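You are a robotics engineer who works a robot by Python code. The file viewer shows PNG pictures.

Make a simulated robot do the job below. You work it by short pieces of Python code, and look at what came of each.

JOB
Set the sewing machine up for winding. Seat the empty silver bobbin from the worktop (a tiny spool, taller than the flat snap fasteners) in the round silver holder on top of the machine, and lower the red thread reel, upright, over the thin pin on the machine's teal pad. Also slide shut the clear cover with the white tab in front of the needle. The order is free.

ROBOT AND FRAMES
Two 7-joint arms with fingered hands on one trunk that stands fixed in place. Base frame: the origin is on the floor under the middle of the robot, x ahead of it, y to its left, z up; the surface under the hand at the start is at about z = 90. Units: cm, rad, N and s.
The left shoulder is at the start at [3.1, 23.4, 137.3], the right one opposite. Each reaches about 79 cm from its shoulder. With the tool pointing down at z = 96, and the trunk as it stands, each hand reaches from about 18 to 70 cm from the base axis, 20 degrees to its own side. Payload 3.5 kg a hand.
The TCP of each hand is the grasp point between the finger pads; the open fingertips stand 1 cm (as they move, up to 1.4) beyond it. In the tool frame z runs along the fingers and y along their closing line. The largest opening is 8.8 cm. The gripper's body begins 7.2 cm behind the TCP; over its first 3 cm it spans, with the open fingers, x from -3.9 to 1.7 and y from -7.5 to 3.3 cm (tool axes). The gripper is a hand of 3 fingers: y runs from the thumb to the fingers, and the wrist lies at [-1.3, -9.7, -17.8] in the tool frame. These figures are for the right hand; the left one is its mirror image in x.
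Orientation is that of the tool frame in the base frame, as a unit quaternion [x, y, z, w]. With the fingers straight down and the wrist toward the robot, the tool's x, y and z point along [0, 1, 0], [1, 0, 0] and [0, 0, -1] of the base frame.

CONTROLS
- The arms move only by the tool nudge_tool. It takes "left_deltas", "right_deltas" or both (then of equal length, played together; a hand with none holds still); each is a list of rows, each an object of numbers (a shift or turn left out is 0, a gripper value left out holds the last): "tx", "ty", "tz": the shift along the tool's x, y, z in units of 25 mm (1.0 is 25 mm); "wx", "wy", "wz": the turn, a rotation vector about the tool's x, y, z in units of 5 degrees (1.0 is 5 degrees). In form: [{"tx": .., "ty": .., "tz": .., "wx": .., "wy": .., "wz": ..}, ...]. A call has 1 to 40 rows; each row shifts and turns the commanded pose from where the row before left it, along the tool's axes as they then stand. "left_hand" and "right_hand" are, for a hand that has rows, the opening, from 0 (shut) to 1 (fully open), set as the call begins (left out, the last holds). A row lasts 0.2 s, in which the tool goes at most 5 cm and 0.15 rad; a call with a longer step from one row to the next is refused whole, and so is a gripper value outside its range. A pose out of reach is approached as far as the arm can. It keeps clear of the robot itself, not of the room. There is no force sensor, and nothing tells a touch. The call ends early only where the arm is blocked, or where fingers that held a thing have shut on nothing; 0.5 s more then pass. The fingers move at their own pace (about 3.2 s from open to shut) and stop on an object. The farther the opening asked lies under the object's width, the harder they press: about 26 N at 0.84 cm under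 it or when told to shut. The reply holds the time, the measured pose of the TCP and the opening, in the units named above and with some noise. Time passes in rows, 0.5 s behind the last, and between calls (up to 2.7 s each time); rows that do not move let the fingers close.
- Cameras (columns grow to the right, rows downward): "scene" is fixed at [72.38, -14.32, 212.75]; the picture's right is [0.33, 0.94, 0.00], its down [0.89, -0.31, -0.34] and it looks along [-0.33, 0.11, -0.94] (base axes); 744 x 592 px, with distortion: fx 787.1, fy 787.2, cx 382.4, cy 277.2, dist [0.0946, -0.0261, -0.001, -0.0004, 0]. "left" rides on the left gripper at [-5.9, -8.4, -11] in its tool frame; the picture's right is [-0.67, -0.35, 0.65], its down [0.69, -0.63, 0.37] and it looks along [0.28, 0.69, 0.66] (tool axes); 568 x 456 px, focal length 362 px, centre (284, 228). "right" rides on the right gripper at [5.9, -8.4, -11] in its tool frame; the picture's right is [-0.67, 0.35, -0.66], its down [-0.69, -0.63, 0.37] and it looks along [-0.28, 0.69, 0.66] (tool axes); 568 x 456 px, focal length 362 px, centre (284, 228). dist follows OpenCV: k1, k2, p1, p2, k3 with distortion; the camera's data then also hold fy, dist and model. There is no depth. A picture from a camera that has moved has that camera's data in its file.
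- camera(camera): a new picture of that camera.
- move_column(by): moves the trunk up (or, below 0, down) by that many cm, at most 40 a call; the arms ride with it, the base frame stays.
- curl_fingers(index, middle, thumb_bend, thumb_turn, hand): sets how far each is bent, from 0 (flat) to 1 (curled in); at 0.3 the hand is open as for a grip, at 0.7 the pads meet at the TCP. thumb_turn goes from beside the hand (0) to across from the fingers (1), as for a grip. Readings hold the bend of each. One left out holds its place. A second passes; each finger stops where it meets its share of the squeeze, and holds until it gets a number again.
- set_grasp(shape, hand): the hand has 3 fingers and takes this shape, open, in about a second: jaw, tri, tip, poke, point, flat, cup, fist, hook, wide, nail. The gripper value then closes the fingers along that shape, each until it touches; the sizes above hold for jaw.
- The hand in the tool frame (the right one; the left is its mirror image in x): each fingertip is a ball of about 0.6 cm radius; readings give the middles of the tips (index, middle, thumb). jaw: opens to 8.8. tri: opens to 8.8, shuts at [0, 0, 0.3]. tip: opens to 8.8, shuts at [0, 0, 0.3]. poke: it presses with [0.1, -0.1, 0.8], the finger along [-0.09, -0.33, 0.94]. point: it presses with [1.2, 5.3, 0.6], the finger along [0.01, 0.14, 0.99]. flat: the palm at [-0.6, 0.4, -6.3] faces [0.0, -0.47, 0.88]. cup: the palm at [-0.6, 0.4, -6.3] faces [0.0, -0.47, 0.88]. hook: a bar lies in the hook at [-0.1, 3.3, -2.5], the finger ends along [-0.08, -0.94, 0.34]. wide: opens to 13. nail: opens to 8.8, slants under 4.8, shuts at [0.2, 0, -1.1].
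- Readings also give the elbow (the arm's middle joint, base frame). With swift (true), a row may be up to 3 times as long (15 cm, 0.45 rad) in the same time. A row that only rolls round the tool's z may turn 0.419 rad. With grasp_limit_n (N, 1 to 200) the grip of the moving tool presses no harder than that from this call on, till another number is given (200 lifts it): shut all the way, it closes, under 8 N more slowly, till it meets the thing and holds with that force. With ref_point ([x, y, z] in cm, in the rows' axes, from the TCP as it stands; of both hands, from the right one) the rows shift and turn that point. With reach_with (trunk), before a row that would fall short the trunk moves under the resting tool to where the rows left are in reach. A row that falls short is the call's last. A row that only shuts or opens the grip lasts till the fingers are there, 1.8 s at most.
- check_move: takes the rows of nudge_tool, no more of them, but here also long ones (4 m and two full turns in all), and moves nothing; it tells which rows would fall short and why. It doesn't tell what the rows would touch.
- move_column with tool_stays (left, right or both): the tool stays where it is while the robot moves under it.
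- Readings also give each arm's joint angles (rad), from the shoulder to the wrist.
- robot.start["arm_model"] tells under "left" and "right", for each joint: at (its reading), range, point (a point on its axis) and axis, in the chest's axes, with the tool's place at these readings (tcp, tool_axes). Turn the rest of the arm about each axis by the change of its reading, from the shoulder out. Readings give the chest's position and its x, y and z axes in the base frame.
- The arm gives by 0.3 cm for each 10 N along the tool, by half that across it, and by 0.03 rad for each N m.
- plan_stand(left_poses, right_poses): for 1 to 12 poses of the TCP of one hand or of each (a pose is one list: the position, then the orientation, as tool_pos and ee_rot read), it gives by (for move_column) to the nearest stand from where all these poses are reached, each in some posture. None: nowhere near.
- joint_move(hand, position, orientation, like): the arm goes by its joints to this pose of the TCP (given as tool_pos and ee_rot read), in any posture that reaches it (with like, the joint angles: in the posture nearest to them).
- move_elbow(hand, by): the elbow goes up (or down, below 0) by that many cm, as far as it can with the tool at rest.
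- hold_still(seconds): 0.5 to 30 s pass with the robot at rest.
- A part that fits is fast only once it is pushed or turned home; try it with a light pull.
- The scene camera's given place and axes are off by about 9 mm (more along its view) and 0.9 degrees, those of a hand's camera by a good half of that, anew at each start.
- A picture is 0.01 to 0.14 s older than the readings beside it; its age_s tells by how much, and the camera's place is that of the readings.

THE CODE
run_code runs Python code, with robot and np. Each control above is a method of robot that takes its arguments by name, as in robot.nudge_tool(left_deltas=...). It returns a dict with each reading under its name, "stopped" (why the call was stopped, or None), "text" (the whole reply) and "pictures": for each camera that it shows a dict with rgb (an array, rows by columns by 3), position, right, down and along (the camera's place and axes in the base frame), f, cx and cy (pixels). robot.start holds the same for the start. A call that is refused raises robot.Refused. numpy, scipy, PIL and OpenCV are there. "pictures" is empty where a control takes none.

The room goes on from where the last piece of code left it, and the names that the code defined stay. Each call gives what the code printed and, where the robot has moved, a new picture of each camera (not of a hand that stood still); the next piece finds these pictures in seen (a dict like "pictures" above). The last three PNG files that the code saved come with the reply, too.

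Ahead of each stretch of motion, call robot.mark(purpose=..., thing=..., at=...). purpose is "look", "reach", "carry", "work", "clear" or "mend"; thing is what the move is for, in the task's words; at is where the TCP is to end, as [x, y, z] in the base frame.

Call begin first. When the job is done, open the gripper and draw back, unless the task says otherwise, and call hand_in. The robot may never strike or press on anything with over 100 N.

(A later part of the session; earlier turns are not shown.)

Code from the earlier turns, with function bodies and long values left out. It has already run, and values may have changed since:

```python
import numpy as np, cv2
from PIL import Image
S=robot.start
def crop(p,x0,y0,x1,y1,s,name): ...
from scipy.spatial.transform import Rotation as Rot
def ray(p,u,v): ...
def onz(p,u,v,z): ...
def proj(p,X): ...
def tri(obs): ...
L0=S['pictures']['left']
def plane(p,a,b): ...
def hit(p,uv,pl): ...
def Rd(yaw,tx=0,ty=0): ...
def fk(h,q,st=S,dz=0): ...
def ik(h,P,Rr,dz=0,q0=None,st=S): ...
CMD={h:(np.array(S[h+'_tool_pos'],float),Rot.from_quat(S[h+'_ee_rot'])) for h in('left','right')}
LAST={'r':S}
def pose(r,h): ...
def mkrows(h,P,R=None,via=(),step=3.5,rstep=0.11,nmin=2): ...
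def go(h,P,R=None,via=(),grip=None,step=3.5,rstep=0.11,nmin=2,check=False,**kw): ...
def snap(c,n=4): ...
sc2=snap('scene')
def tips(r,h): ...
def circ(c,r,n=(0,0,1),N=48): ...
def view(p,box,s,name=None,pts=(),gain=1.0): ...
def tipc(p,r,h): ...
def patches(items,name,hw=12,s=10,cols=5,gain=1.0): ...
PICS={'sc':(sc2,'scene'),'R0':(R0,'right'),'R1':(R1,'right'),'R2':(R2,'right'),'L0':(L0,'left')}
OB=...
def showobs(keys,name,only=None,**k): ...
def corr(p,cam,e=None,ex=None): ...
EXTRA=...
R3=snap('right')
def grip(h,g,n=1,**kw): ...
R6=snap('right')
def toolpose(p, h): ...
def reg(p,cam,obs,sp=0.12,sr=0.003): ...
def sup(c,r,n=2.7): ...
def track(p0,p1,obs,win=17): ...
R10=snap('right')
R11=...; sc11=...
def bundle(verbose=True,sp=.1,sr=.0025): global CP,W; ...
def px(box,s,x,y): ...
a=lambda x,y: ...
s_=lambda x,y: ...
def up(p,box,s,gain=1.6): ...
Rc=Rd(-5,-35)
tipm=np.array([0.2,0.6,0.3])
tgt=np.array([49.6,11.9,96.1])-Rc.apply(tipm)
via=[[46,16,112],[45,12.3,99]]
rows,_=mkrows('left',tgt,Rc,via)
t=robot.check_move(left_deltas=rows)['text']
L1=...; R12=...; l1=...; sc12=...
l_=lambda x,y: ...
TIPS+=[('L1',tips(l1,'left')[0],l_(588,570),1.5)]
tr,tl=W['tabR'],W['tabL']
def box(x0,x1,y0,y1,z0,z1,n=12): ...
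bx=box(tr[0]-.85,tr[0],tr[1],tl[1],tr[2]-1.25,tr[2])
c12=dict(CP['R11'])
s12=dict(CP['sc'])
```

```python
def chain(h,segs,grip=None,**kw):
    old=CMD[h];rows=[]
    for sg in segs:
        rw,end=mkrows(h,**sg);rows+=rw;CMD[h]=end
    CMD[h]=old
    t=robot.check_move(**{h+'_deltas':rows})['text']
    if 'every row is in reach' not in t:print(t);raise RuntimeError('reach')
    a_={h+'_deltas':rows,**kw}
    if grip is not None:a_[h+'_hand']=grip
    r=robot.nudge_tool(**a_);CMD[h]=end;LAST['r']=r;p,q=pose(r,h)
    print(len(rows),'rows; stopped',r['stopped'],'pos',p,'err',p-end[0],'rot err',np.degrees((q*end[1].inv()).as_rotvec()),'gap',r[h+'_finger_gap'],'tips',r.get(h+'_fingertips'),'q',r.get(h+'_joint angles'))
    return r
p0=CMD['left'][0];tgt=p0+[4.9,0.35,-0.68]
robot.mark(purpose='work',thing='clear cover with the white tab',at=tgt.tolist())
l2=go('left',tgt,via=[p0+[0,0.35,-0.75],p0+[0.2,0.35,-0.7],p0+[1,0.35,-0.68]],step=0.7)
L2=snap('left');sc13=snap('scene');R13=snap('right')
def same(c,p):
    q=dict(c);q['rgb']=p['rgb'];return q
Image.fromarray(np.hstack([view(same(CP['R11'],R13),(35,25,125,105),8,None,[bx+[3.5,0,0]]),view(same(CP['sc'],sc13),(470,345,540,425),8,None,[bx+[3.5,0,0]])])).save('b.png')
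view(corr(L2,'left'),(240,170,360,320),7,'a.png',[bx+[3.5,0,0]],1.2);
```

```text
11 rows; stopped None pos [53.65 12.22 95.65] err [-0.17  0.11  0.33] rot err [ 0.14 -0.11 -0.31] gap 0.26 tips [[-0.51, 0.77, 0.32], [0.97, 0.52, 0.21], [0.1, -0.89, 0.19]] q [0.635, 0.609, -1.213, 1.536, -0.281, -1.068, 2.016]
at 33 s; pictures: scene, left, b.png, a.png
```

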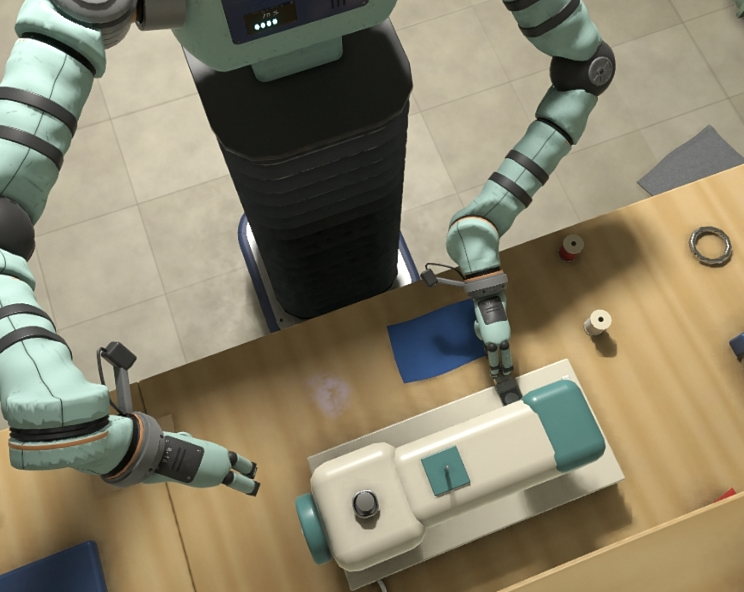

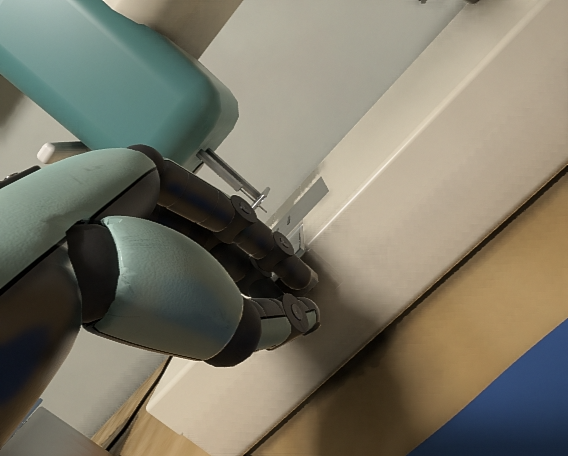

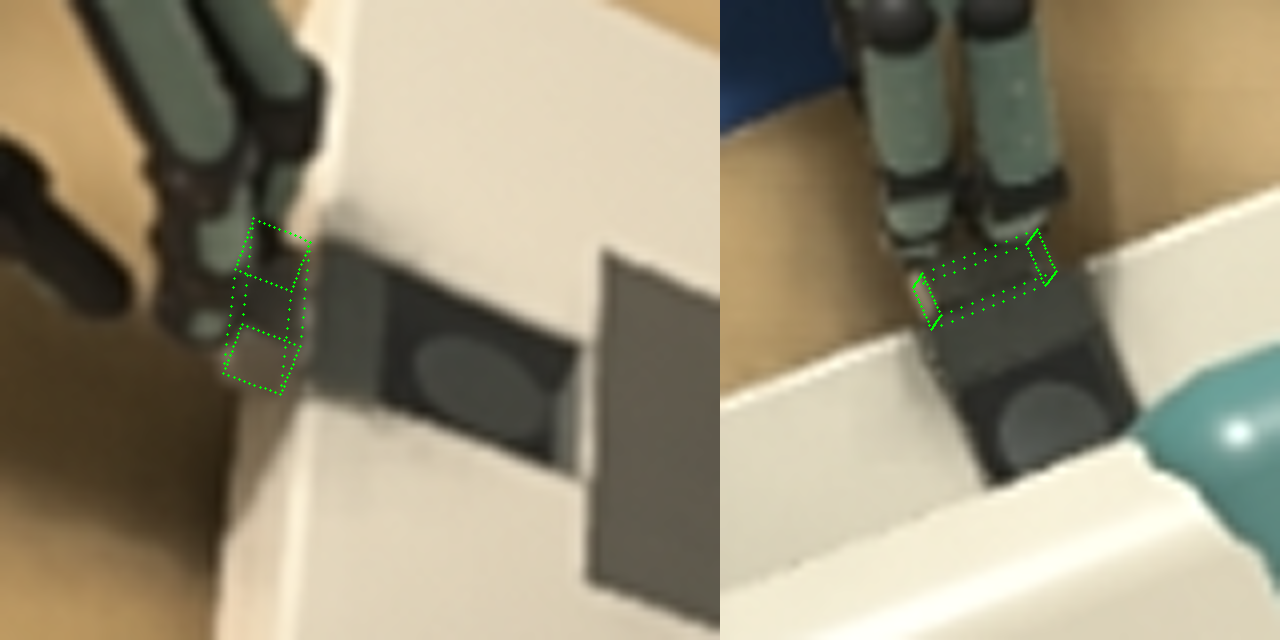

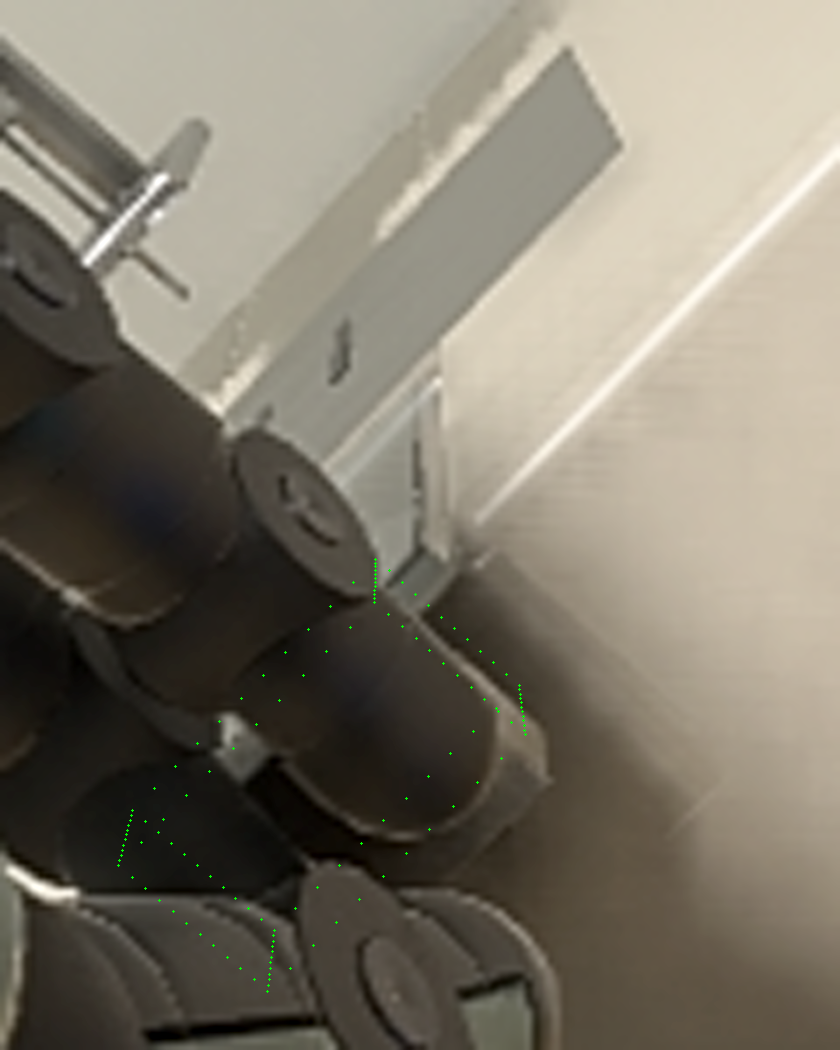

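```python
tgt=CMD['left'][0]+[0.3,0,0]
robot.mark(purpose='work',thing='clear cover with the white tab',at=tgt.tolist())
l3=go('left',tgt,step=0.3)
L3=snap('left');sc14=snap('scene');R14=snap('right')
Image.fromarray(np.hstack([view(same(CP['R11'],p),(50,40,120,95),9,None,(),1.5) for p in(R13,R14)])).save('a.png')
Image.fromarray(np.hstack([view(p,(265,170,345,300),8,None,(),1.3) for p in(L2,L3)])).save('b.png')
Image.fromarray(np.hstack([view(p,(485,365,535,415),12,None,(),1.6) for p in(sc13,sc14)])).save('c.png')
```

```text
2 rows; stopped None pos [53.62 12.13 95.68] err [-0.5   0.02  0.36] rot err [-0.27 -0.09 -0.1 ] gap 0.38 tips [[-0.49, 0.69, 0.32], [0.95, 0.41, 0.18], [-0.02, -0.86, 0.25]] q [0.635, 0.604, -1.21, 1.522, -0.29, -1.058, 2.023]
at 34 s; pictures: scene, a.png, b.png, c.png
```

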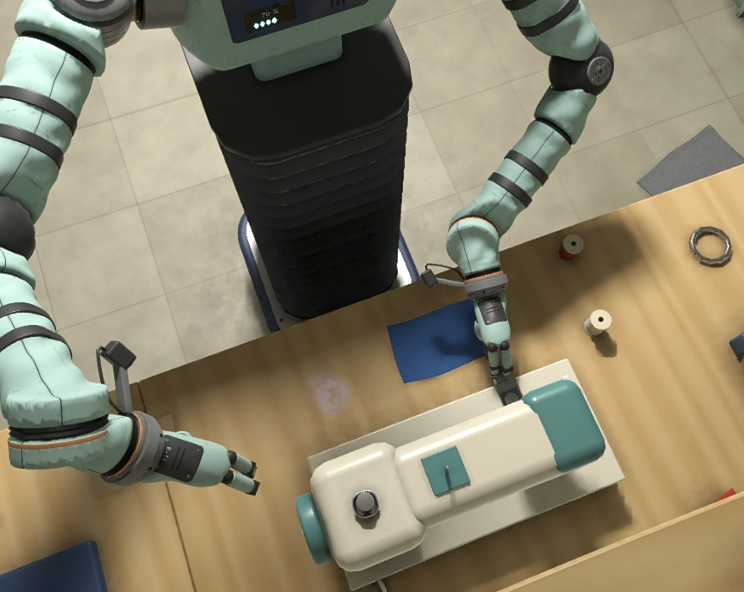

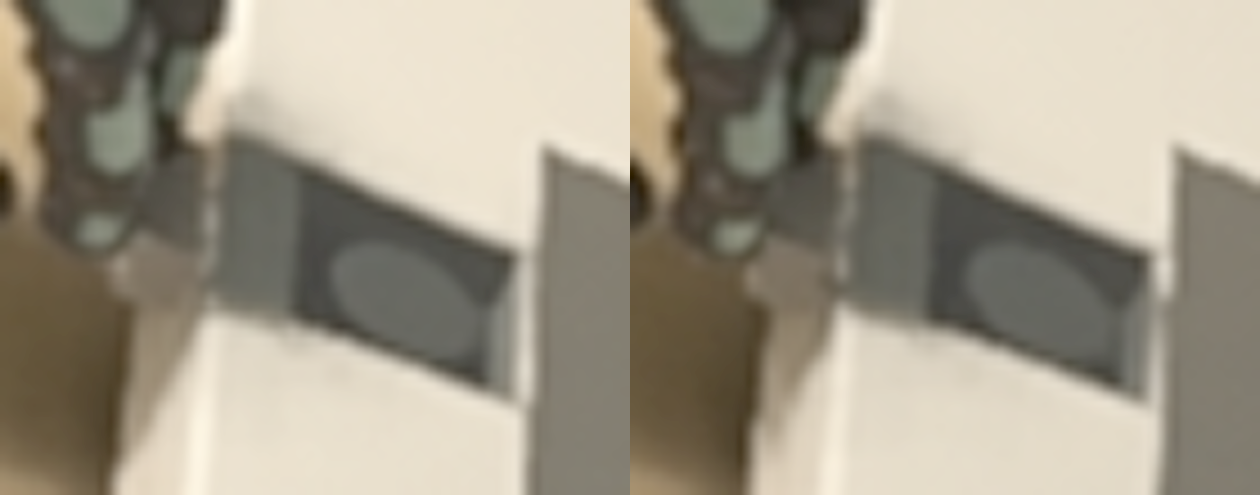

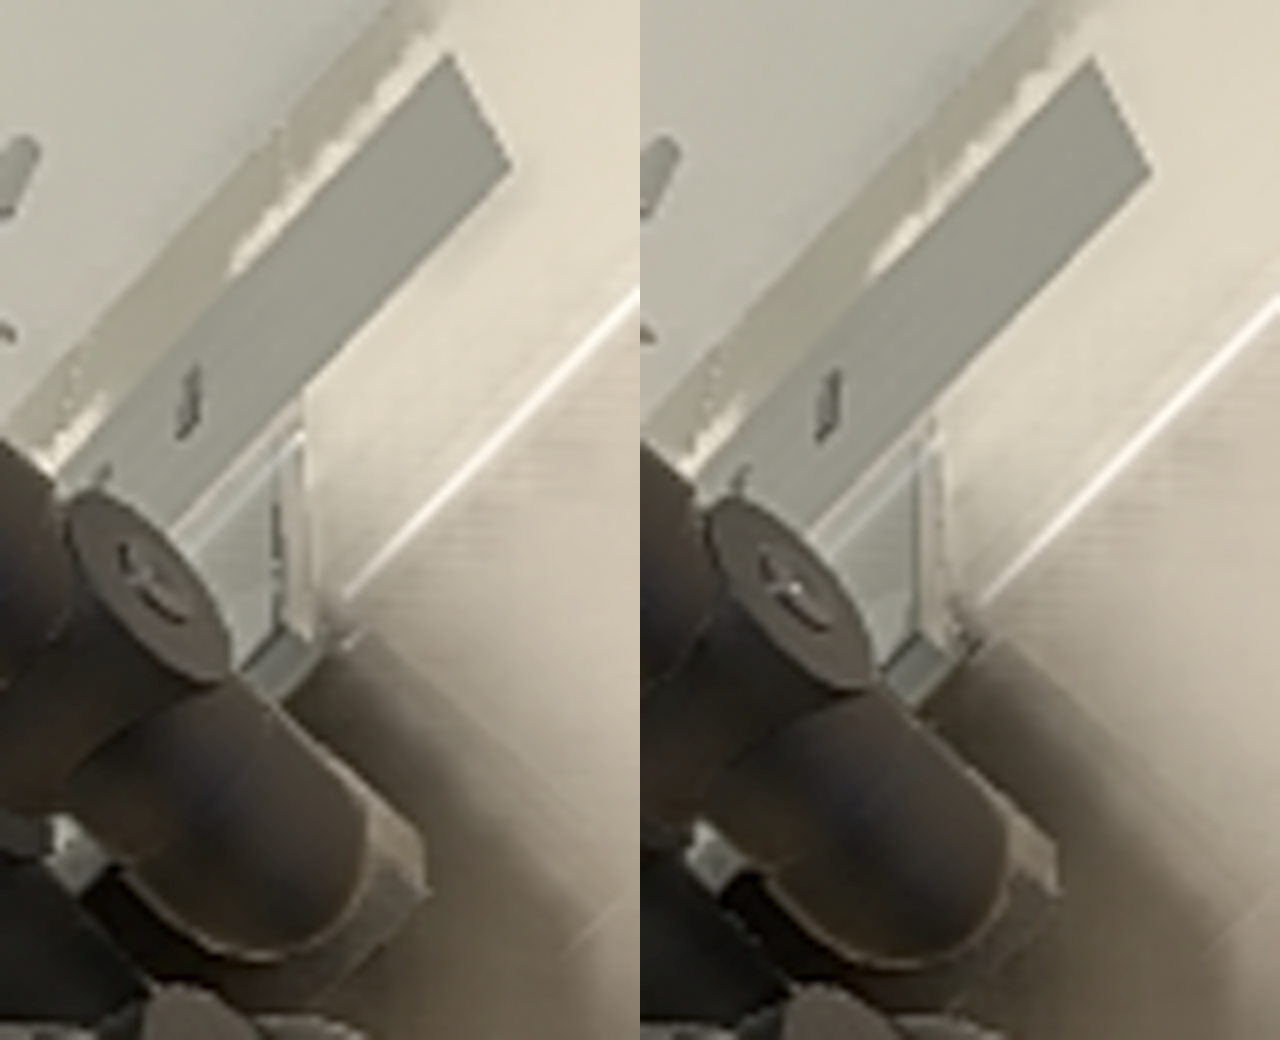

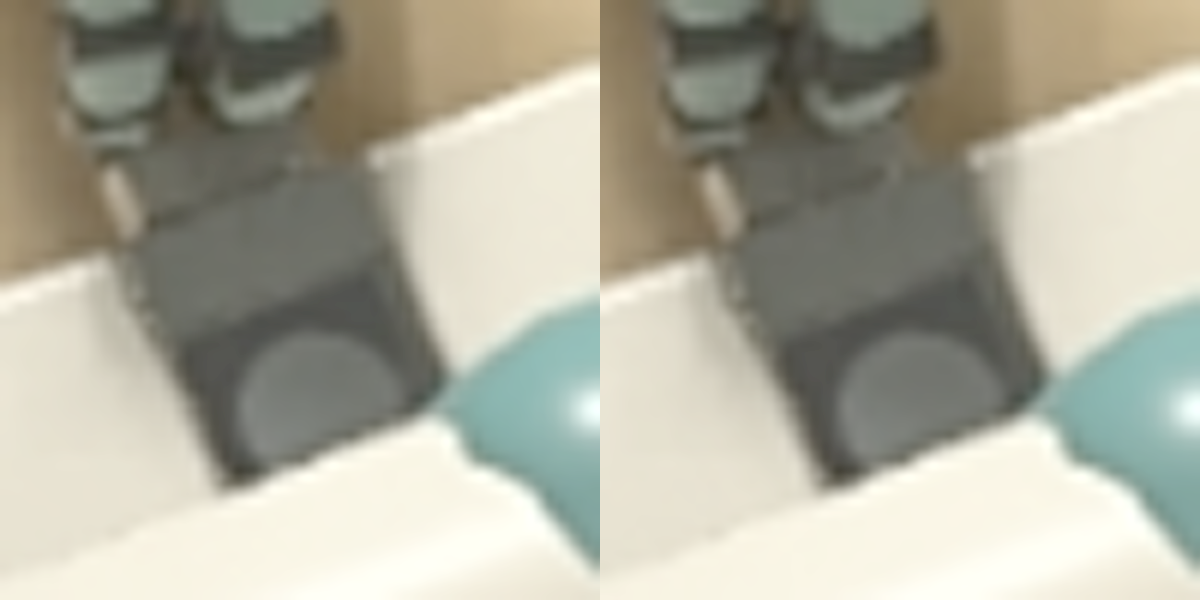

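```python
red=onz(CP['sc'],573.2,243,W['white'][2]);print(red)
for o in [(0,0,0),(-15,0,0),(0,0,-15),(10,0,-20),(10,0,-25),(20,0,-25),(15,0,-30),(25,0,-30),(20,0,-40),(15,-5,-25)]:
    q,e=ik('left',np.array([66.2,-3.5,125.5]),Rd(*o),st=l3,q0=np.array(S['left_joint angles']));print(o,q,round(e,2))
for o in [(0,0,-30),(-15,0,-30),(15,0,-30)]:
    q,e=ik('left',np.array([39,32.2,93.3]),Rd(*o),st=l3);print(o,q,round(e,2),fk('left',q,l3)[2][[3,5]])
for o in [(10,0,-20),(15,0,-30),(20,0,-40)]:
    print(o,robot.plan_stand(left_poses=[[66.2,-3.5,126,*Rd(*o).as_quat()],[66.2,-3.5,120.4,*Rd(*o).as_quat()]])['text'])
```

```text
[38.99 32.24 94.6 ]
(0, 0, 0) [ 1.79  0.01 -1.44  0.2   1.8  -1.26  0.97] 0.6
(-15, 0, 0) [ 1.76  0.04 -1.32  0.2   1.84 -1.19  0.61] 0.3
(0, 0, -15) [ 1.63  0.21 -1.06  0.57  1.51 -1.24  1.14] 0.0
(10, 0, -20) [ 1.59  0.26 -1.07  0.72  1.41 -1.27  1.46] 0.0
(10, 0, -25) [ 1.54  0.31 -1.03  0.81  1.37 -1.22  1.5 ] 0.0
(20, 0, -25) [ 1.56  0.29 -1.07  0.83  1.3  -1.32  1.78] 0.0
(15, 0, -30) [ 1.5   0.34 -1.01  0.91  1.28 -1.21  1.68] 0.0
(25, 0, -30) [ 1.52  0.32 -1.06  0.93  1.22 -1.32  1.96] 0.0
(20, 0, -40) [ 1.39  0.39 -0.94  1.06  1.11 -1.15  1.89] 0.0
(15, -5, -25) [ 1.52  0.33 -1.06  0.94  1.2  -1.26  1.72] 0.0
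(0, 0, -30) [ 0.53  1.33 -1.33  1.7  -0.15 -0.03  2.16] 0.0 [[ 11.44  51.62 128.49]
 [ 29.31  42.19 108.07]]
(-15, 0, -30) [ 0.64  1.3  -1.42  1.55 -0.33  0.3   2.03] 0.0 [[ 13.47  50.93 128.81]
 [ 32.23  44.35 108.07]]
(15, 0, -30) [ 0.39  1.31 -1.19  1.82 -0.01 -0.37  2.3 ] 0.0 [[  9.51  51.83 127.08]
 [ 27.06  39.34 108.07]]
(10, 0, -20) by: None
(15, 0, -30) by: 0.0
(20, 0, -40) by: 0.0
at 34 s; pictures: scene
```

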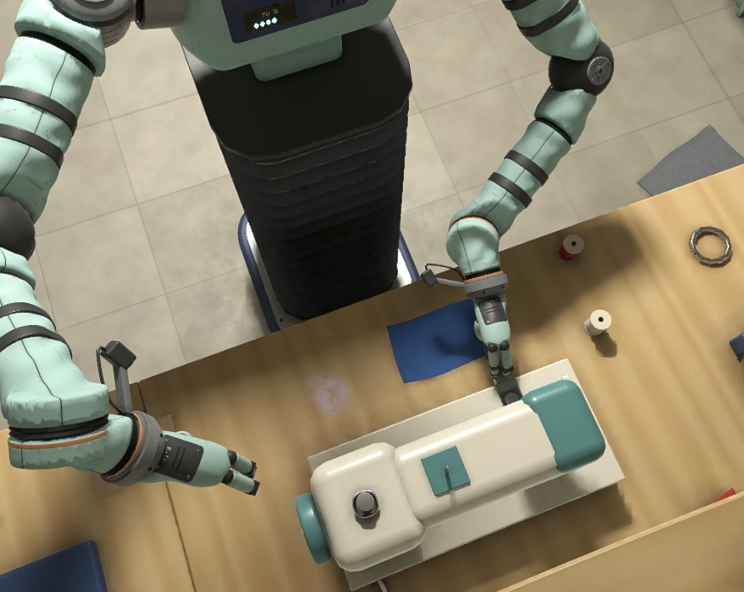

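```python
Rg=Rd(20,0,-29);gp=np.array([0.17,0.04,0.3])
G=np.array([red[0],red[1],92.9])-Rg.apply(gp);pre=G-Rg.apply([0,0,6.5]);print(G,pre)
robot.mark(purpose='reach',thing='red thread reel',at=pre.tolist())
l4=chain('left',[dict(P=CMD['left'][0]+[-2.5,0,0.2],step=2)])
l4=chain('left',[dict(P=pre,R=Rg,via=[[43,12.5,97],[40,24,107]],step=3,rstep=.1)],grip=0.65)
L4=snap('left');sc15=snap('scene');R15=snap('right');cl=corr(L4,'left')
view(cl,(230,190,450,410),5,'a.png',tipc(cl,l4,'left')+[circ(red,1.65),circ([red[0],red[1],90],1.65)],1.3)
Image.fromarray(np.hstack([view(same(CP['R11'],R15),(35,25,125,105),8),view(same(CP['sc'],sc15),(470,345,540,425),8)])).save('b.png')
```

```text
[38.95 32.22 93.24] [37.87 35.18 98.93]
2 rows; stopped None pos [51.48 12.06 95.79] err [-0.14 -0.05  0.27] rot err [-0.31  0.17 -0.2 ] gap 0.46 tips [[-0.47, 0.76, 0.35], [0.87, 1.27, 0.52], [0.04, -0.81, 0.16]] q [0.597, 0.637, -1.216, 1.623, -0.278, -1.126, 2.025]
14 rows; stopped None pos [37.95 34.98 99.1 ] err [ 0.08 -0.2   0.17] rot err [ 0.08 -0.04 -0.05] gap 5.75 tips [[-0.55, 3.56, 0.28], [0.92, 3.53, 0.23], [-0.01, -3.56, 0.3]] q [0.213, 1.494, -0.925, 2.03, 0.264, -0.471, 2.155]
at 39 s; pictures: scene, left, a.png, b.png
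```

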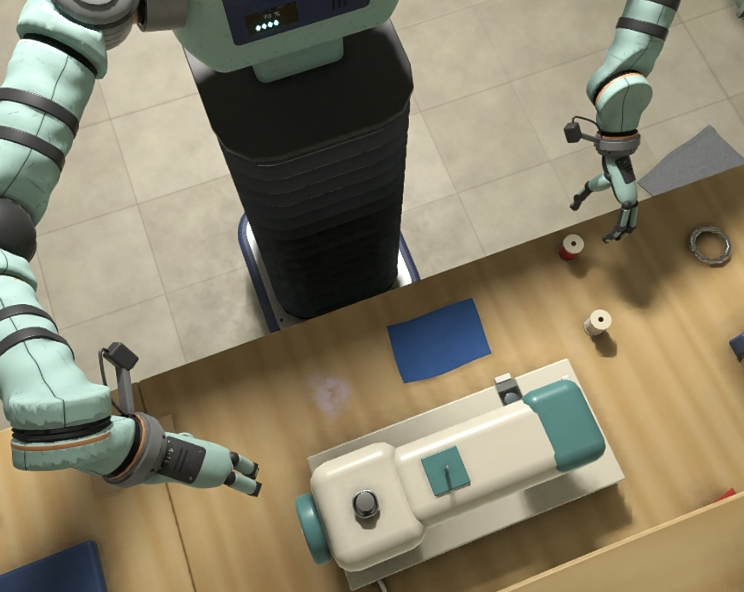

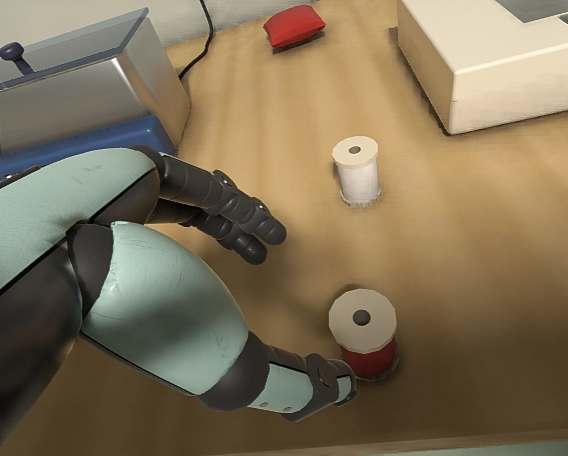

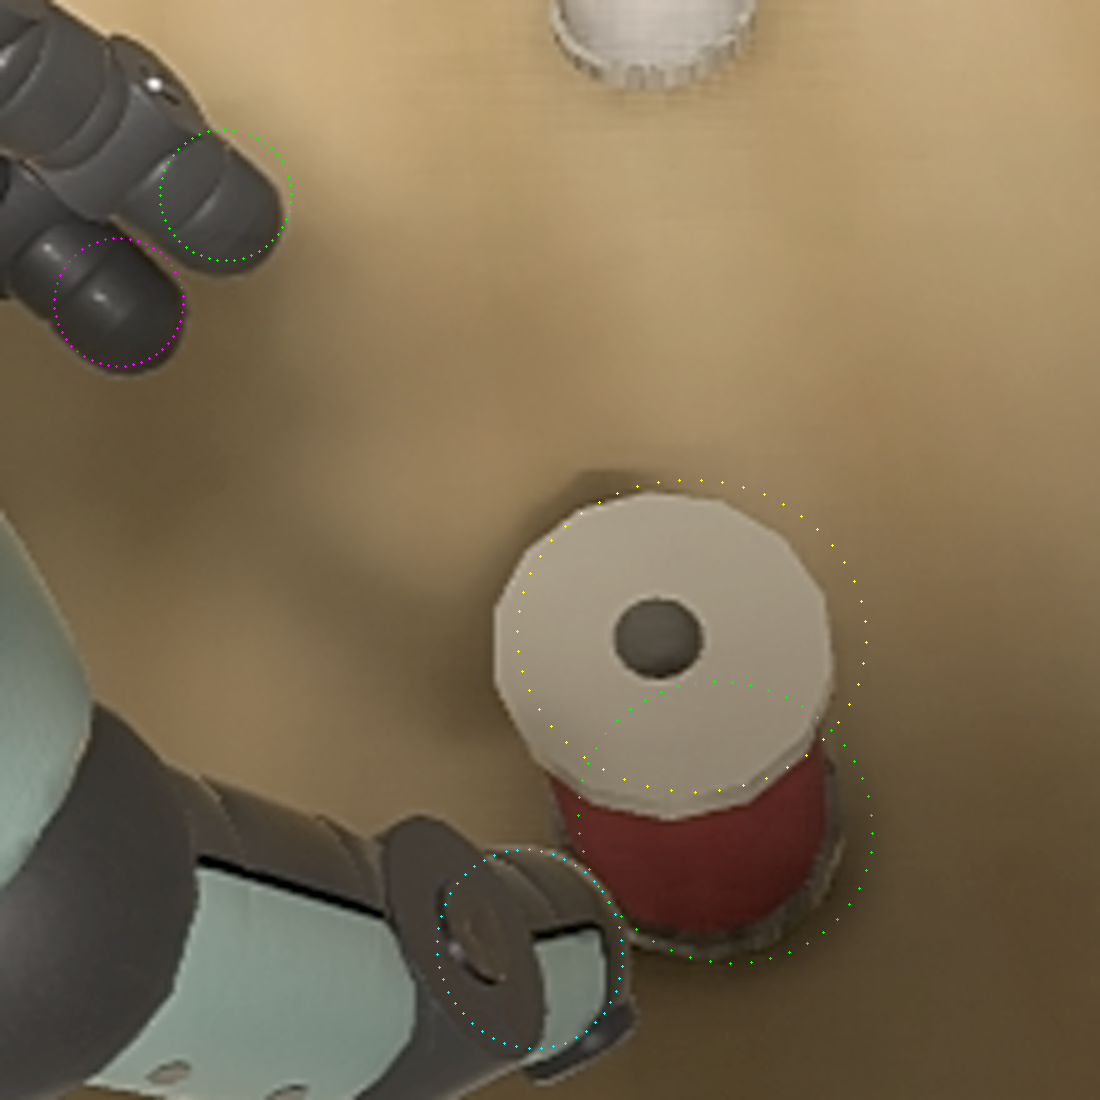

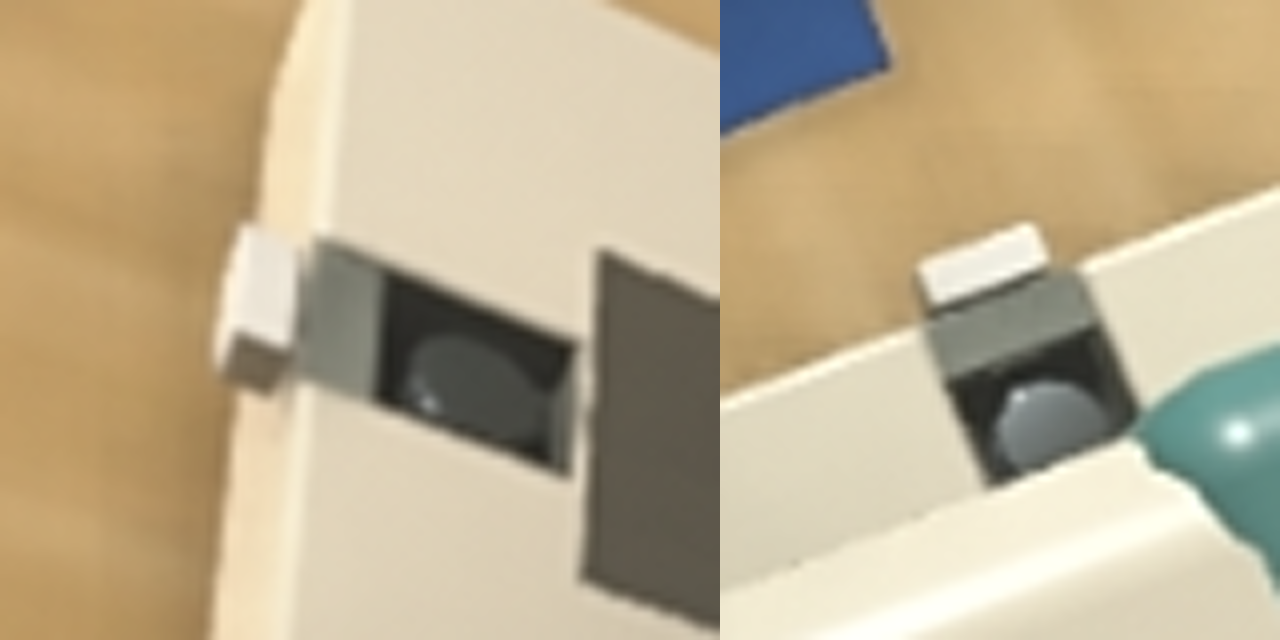

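```python
PICS['L4']=(L4,'left');l_=lambda x,y:px((230,190),5,x,y)
OB['red']={'L4':l_(659,638),'sc':(573.2,243)};OB['white']['L4']=(354.5,149.5);OB['bedFL']['L4']=(454,72);OB['plateL']['L4']=(523,22.5)
TIPS+=[('L4',tips(l4,'left')[0],l_(222,215),1.2),('L4',tips(l4,'left')[1],l_(125,313),1.2)]
showobs(['red','white','bedFL','plateL'],'b.png',only=['L4','sc'])
bundle(['red','white','bedFL','plateL','pin','padA'])
red=W['red']
view(CP['L4'],(310,270,420,400),8,'a.png',[circ(red,1.6),circ(red,.42),circ(red-[0,0,4.5],1.6)],1.5);
```

```text
chi2 79.44153953055269 dof 111
scene [-0.43  0.31 -0.52] [-0.42  1.12  1.32] sd [0.29 0.3  0.21] [0.17 0.15 0.17]
left [ 0.21 -0.16  0.46] [-0.51 -0.41  0.32] sd [0.08 0.08 0.22] [0.21 0.19 0.17]
right [ 0.4   0.42 -0.4 ] [-0.17 -0.07  0.06] sd [0.07 0.06 0.12] [0.16 0.16 0.13]
padA [ 64.06  -5.68 117.2 ] sd [0.1  0.07 0.11] {'sc': [-0.0, 0.4], 'R0': [-0.2, 0.6], 'R6': [0.2, 0.2], 'R7': [-0.3, -0.1], 'R11': [0.6, -0.5]}
pin [ 66.24  -3.5  120.21] sd [0.11 0.08 0.11] {'sc': [0.1, -0.3], 'R0': [0.5, 0.0], 'R6': [-0.4, -0.2], 'R7': [0.3, -0.1], 'R11': [-0.7, 0.2]}
bedFL [56.16 22.69 96.29] sd [0.14 0.1  0.13] {'sc': [-0.1, -0.2], 'L0': [-0.0, 0.0], 'R11': [0.2, -0.3], 'L4': [0.1, -0.2]}
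white [52.08 30.77 94.55] sd [0.16 0.1  0.14] {'sc': [0.0, 0.0], 'L0': [0.2, -0.0], 'L4': [-0.1, -0.0]}
plateL [60.57 16.19 96.39] sd [0.14 0.11 0.13] {'R11': [0.1, 0.1], 'L0': [-0.1, -0.0], 'L4': [0.1, 0.2]}
red [38.93 32.41 94.47] sd [0.15 0.11 0.21] {'L4': [-0.0, -0.0], 'sc': [-0.0, 0.0]}
[('R2', [-0.1, -0.8]), ('R2', [-0.5, -0.1]), ('R2', [2.2, 0.7]), ('R0', [-0.1, 1.9]), ('R0', [0.6, 0.9]), ('R0', [2.9, -0.3]), ('sc', [0.2, 0.7]), ('sc', [0.4, -0.8]), ('L1', [-0.9, 2.3]), ('L4', [0.7, -1.8]), ('L4', [-0.8, -0.3])]
at 39 s; pictures: b.png, a.png
```

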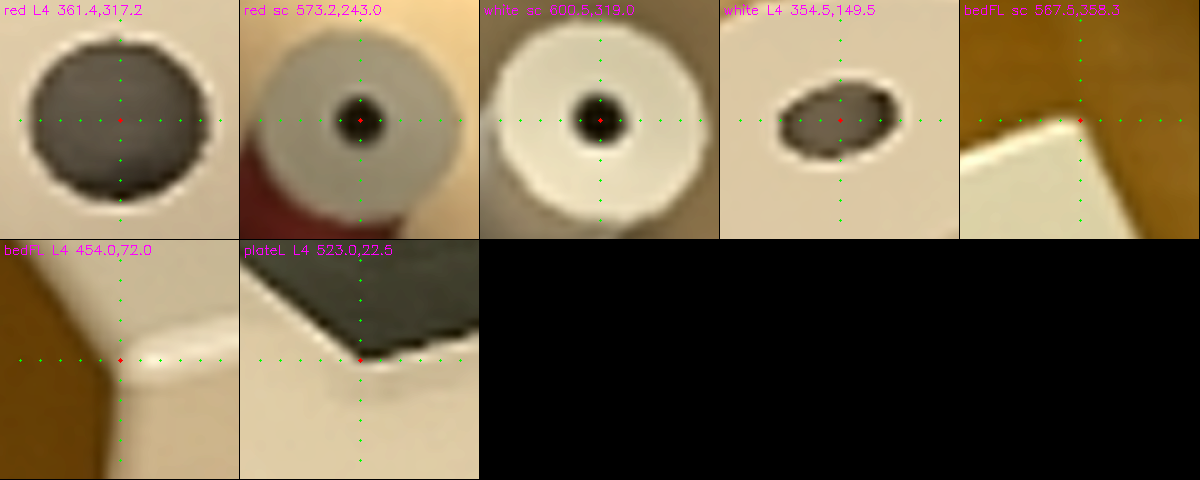

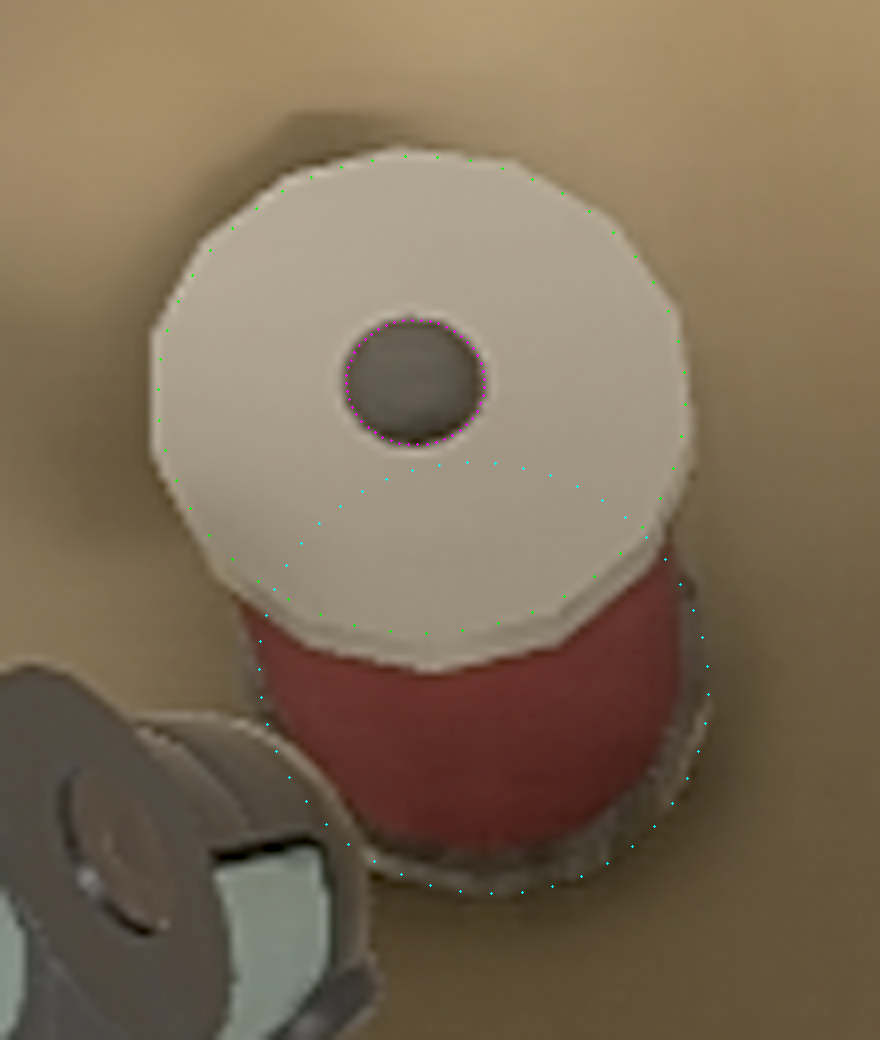

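```python
def tp2(c,h,pics):
    # true tool pose of a registered picture
    ts=[];rs=[]
    for p,r in pics:
        P,Q=pose(r,h);cc=corr(p,h);B=np.array([cc['right'],cc['down'],cc['along']]).T
        ts.append(B.T@(P-cc['position']));rs.append(B.T@Q.as_matrix())
    B=np.array([c['right'],c['down'],c['along']]).T
    return c['position']+B@np.mean(ts,0),Rot.from_matrix(B@np.mean(rs,0))
LP=[(L0,S),(L1,l1),(L2,l2),(L3,l3),(L4,l4)]
Pt,Qt=tp2(CP['L4'],'left',LP);off=Pt-CMD['left'][0];print(Pt,off,np.degrees((Qt*Rg.inv()).as_rotvec()))
G=np.array([red[0],red[1],92.8])-Rg.apply(gp)
robot.mark(purpose='reach',thing='red thread reel',at=G.tolist())
l5=chain('left',[dict(P=G-off,R=Rg,step=1.6)],grip=0.56)
L5=snap('left');sc16=snap('scene');cl=corr(L5,'left');LP.append((L5,l5))
view(cl,(200,190,400,390),5,'a.png',tipc(cl,l5,'left')+[circ(red,1.63),circ([red[0],red[1],90],1.63)],1.3)
view(same(CP['sc'],sc16),(535,200,625,290),9,'b.png',tipc(CP['sc'],l5,'left'));
```

```text
[37.8  35.02 99.05] [-0.07 -0.16  0.12] [ 0.05  0.09 -0.1 ]
6 rows; stopped None pos [38.98 32.43 93.02] err [ 0.01 -0.13 -0.  ] rot err [-0.03 -0.   -0.14] gap 4.79 tips [[-0.52, 2.99, 0.4], [0.85, 3.0, 0.3], [0.04, -3.12, 0.31]] q [0.23, 1.272, -0.979, 1.873, 0.161, -0.504, 2.145]
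at 40 s; pictures: scene, left, a.png, b.png
```

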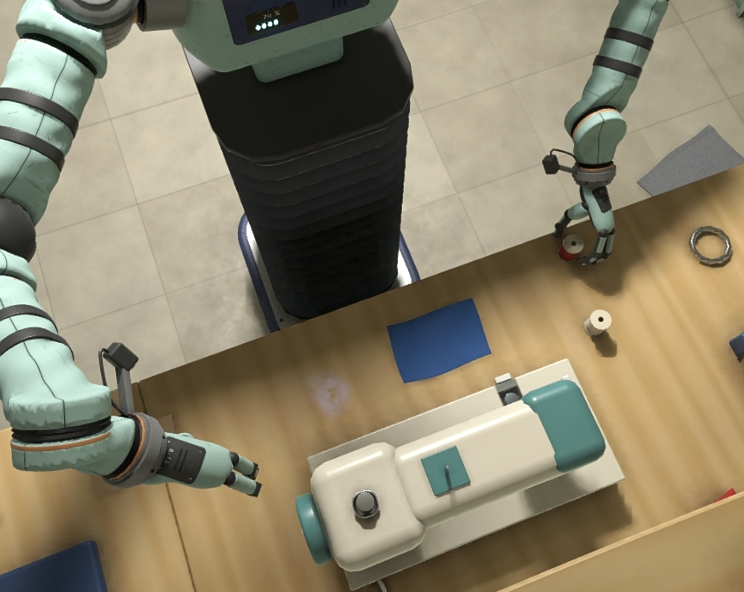

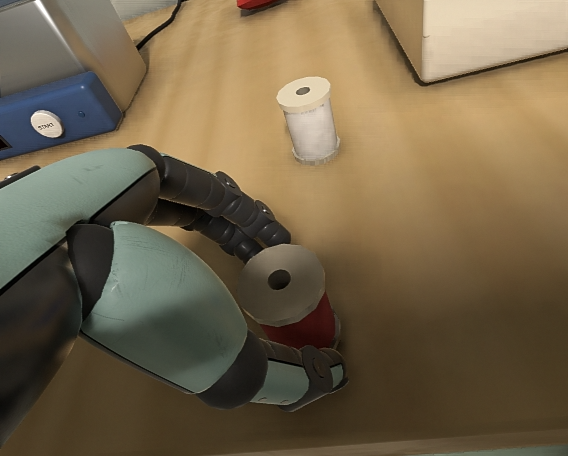

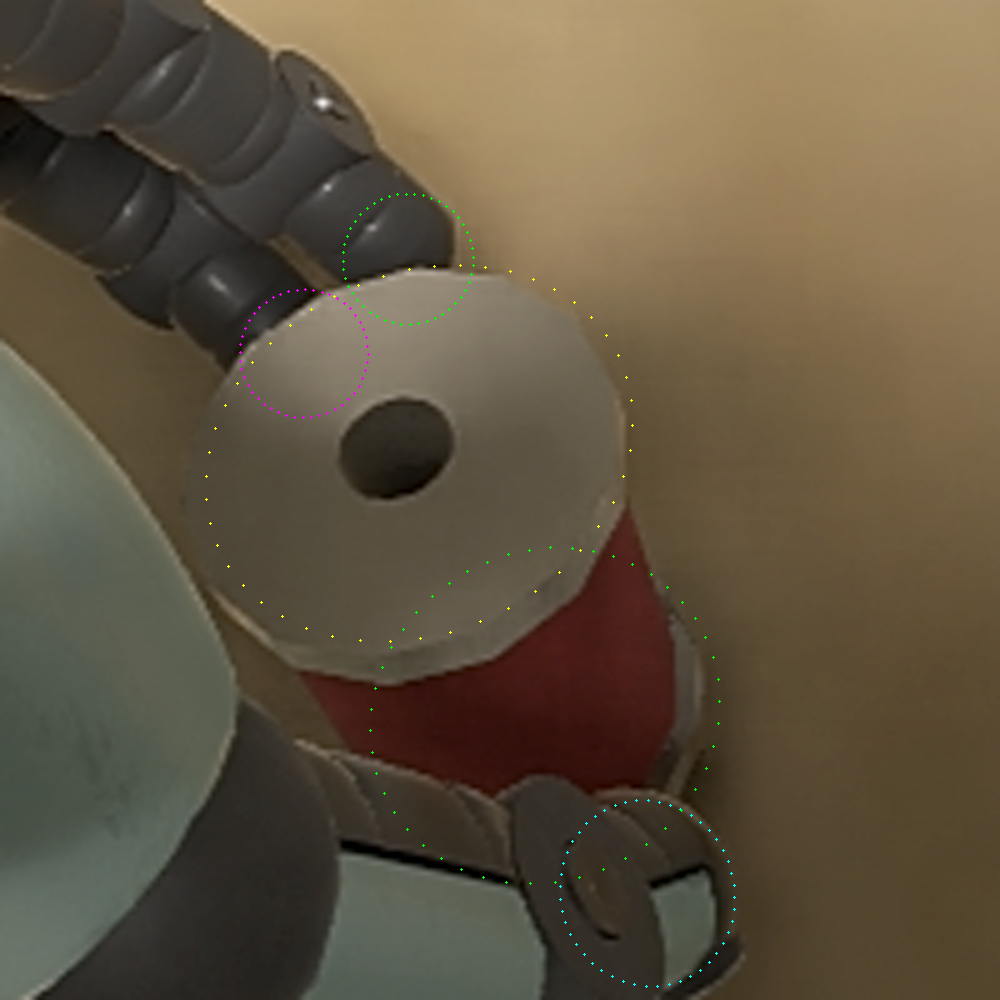

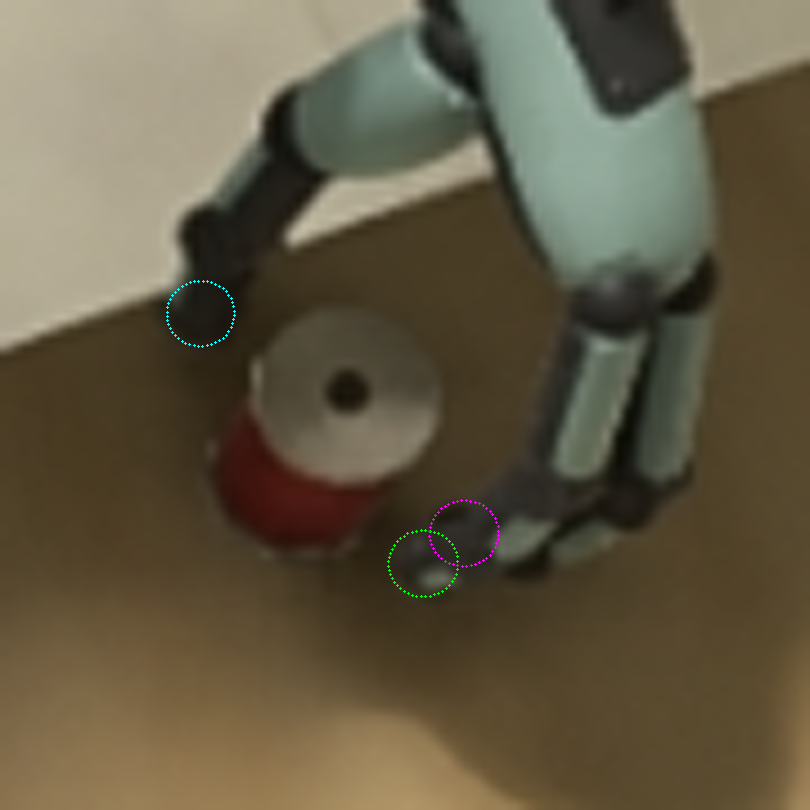

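```python
l6=grip('left',0.0,grasp_limit_n=10)
L6=snap('left');sc17=snap('scene');cl=corr(L6,'left');LP.append((L6,l6))
view(cl,(200,190,400,390),5,'a.png',[circ(red,1.63),circ([red[0],red[1],90],1.63)],1.3)
view(same(CP['sc'],sc17),(535,200,625,290),9,'b.png');
```

```text
42.2 None [38.98 32.43 93.05] gap 2.19 [[-0.53, 1.58, 0.43], [0.89, 1.69, 0.39], [-0.03, -1.98, 0.25]]
at 42 s; pictures: scene, left, a.png, b.png
```

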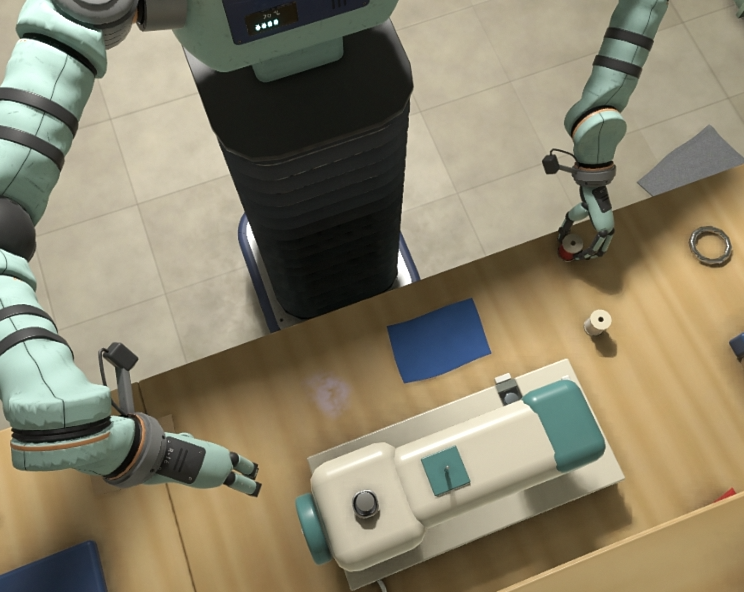

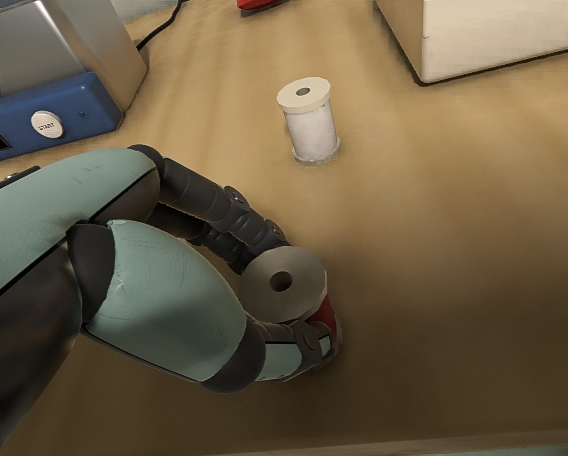

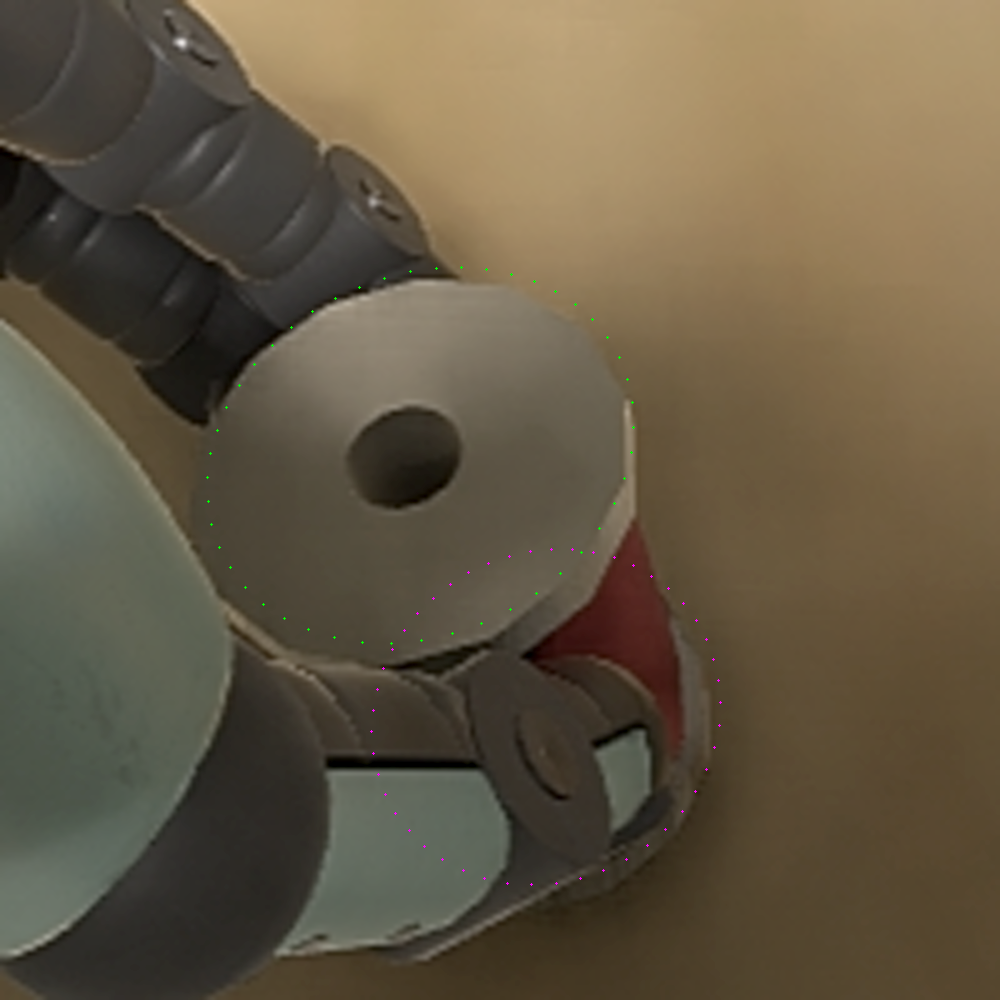

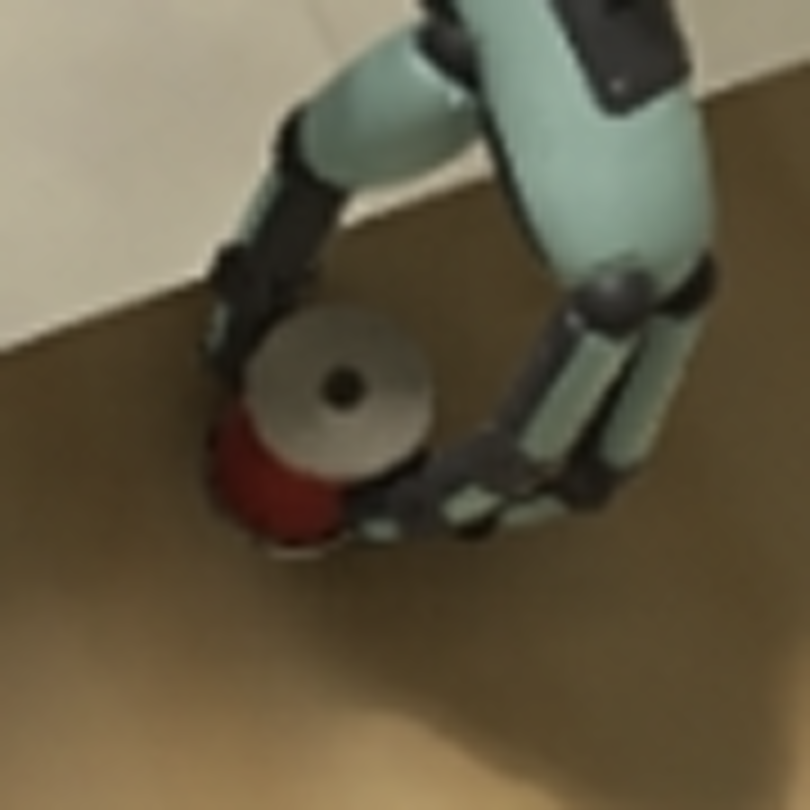

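```python
tgt=np.array([63.3,-1.0,126.5]);p0=CMD['left'][0]
robot.mark(purpose='carry',thing='red thread reel',at=tgt.tolist())
l7=chain('left',[dict(P=tgt,R=Rg,via=[p0+[0,0,22],[49,14,131]],step=3.2)])
L7=snap('left');sc18=snap('scene');R18=snap('right');cl=corr(L7,'left');LP.append((L7,l7))
PK=['padA','padB','padC','padD','pin']
view(cl,(220,200,460,400),5,'a.png',[np.array([W[k] for k in PK])],1.3)
Image.fromarray(np.hstack([view(same(CP['R11'],R18),(195,0,295,120),7),view(same(CP['sc'],sc18),(410,400,510,520),7)])).save('b.png')
```

```text
25 rows; stopped None pos [ 63.13  -1.05 126.65] err [-0.17 -0.05  0.15] rot err [-0.03 -0.   -0.14] gap 2.23 tips [[-0.45, 1.58, 0.22], [0.89, 1.69, 0.39], [-0.03, -1.98, 0.25]] q [1.489, 0.508, -1.075, 1.25, 1.306, -1.4, 2.005]
at 48 s; pictures: scene, left, a.png, b.png
```

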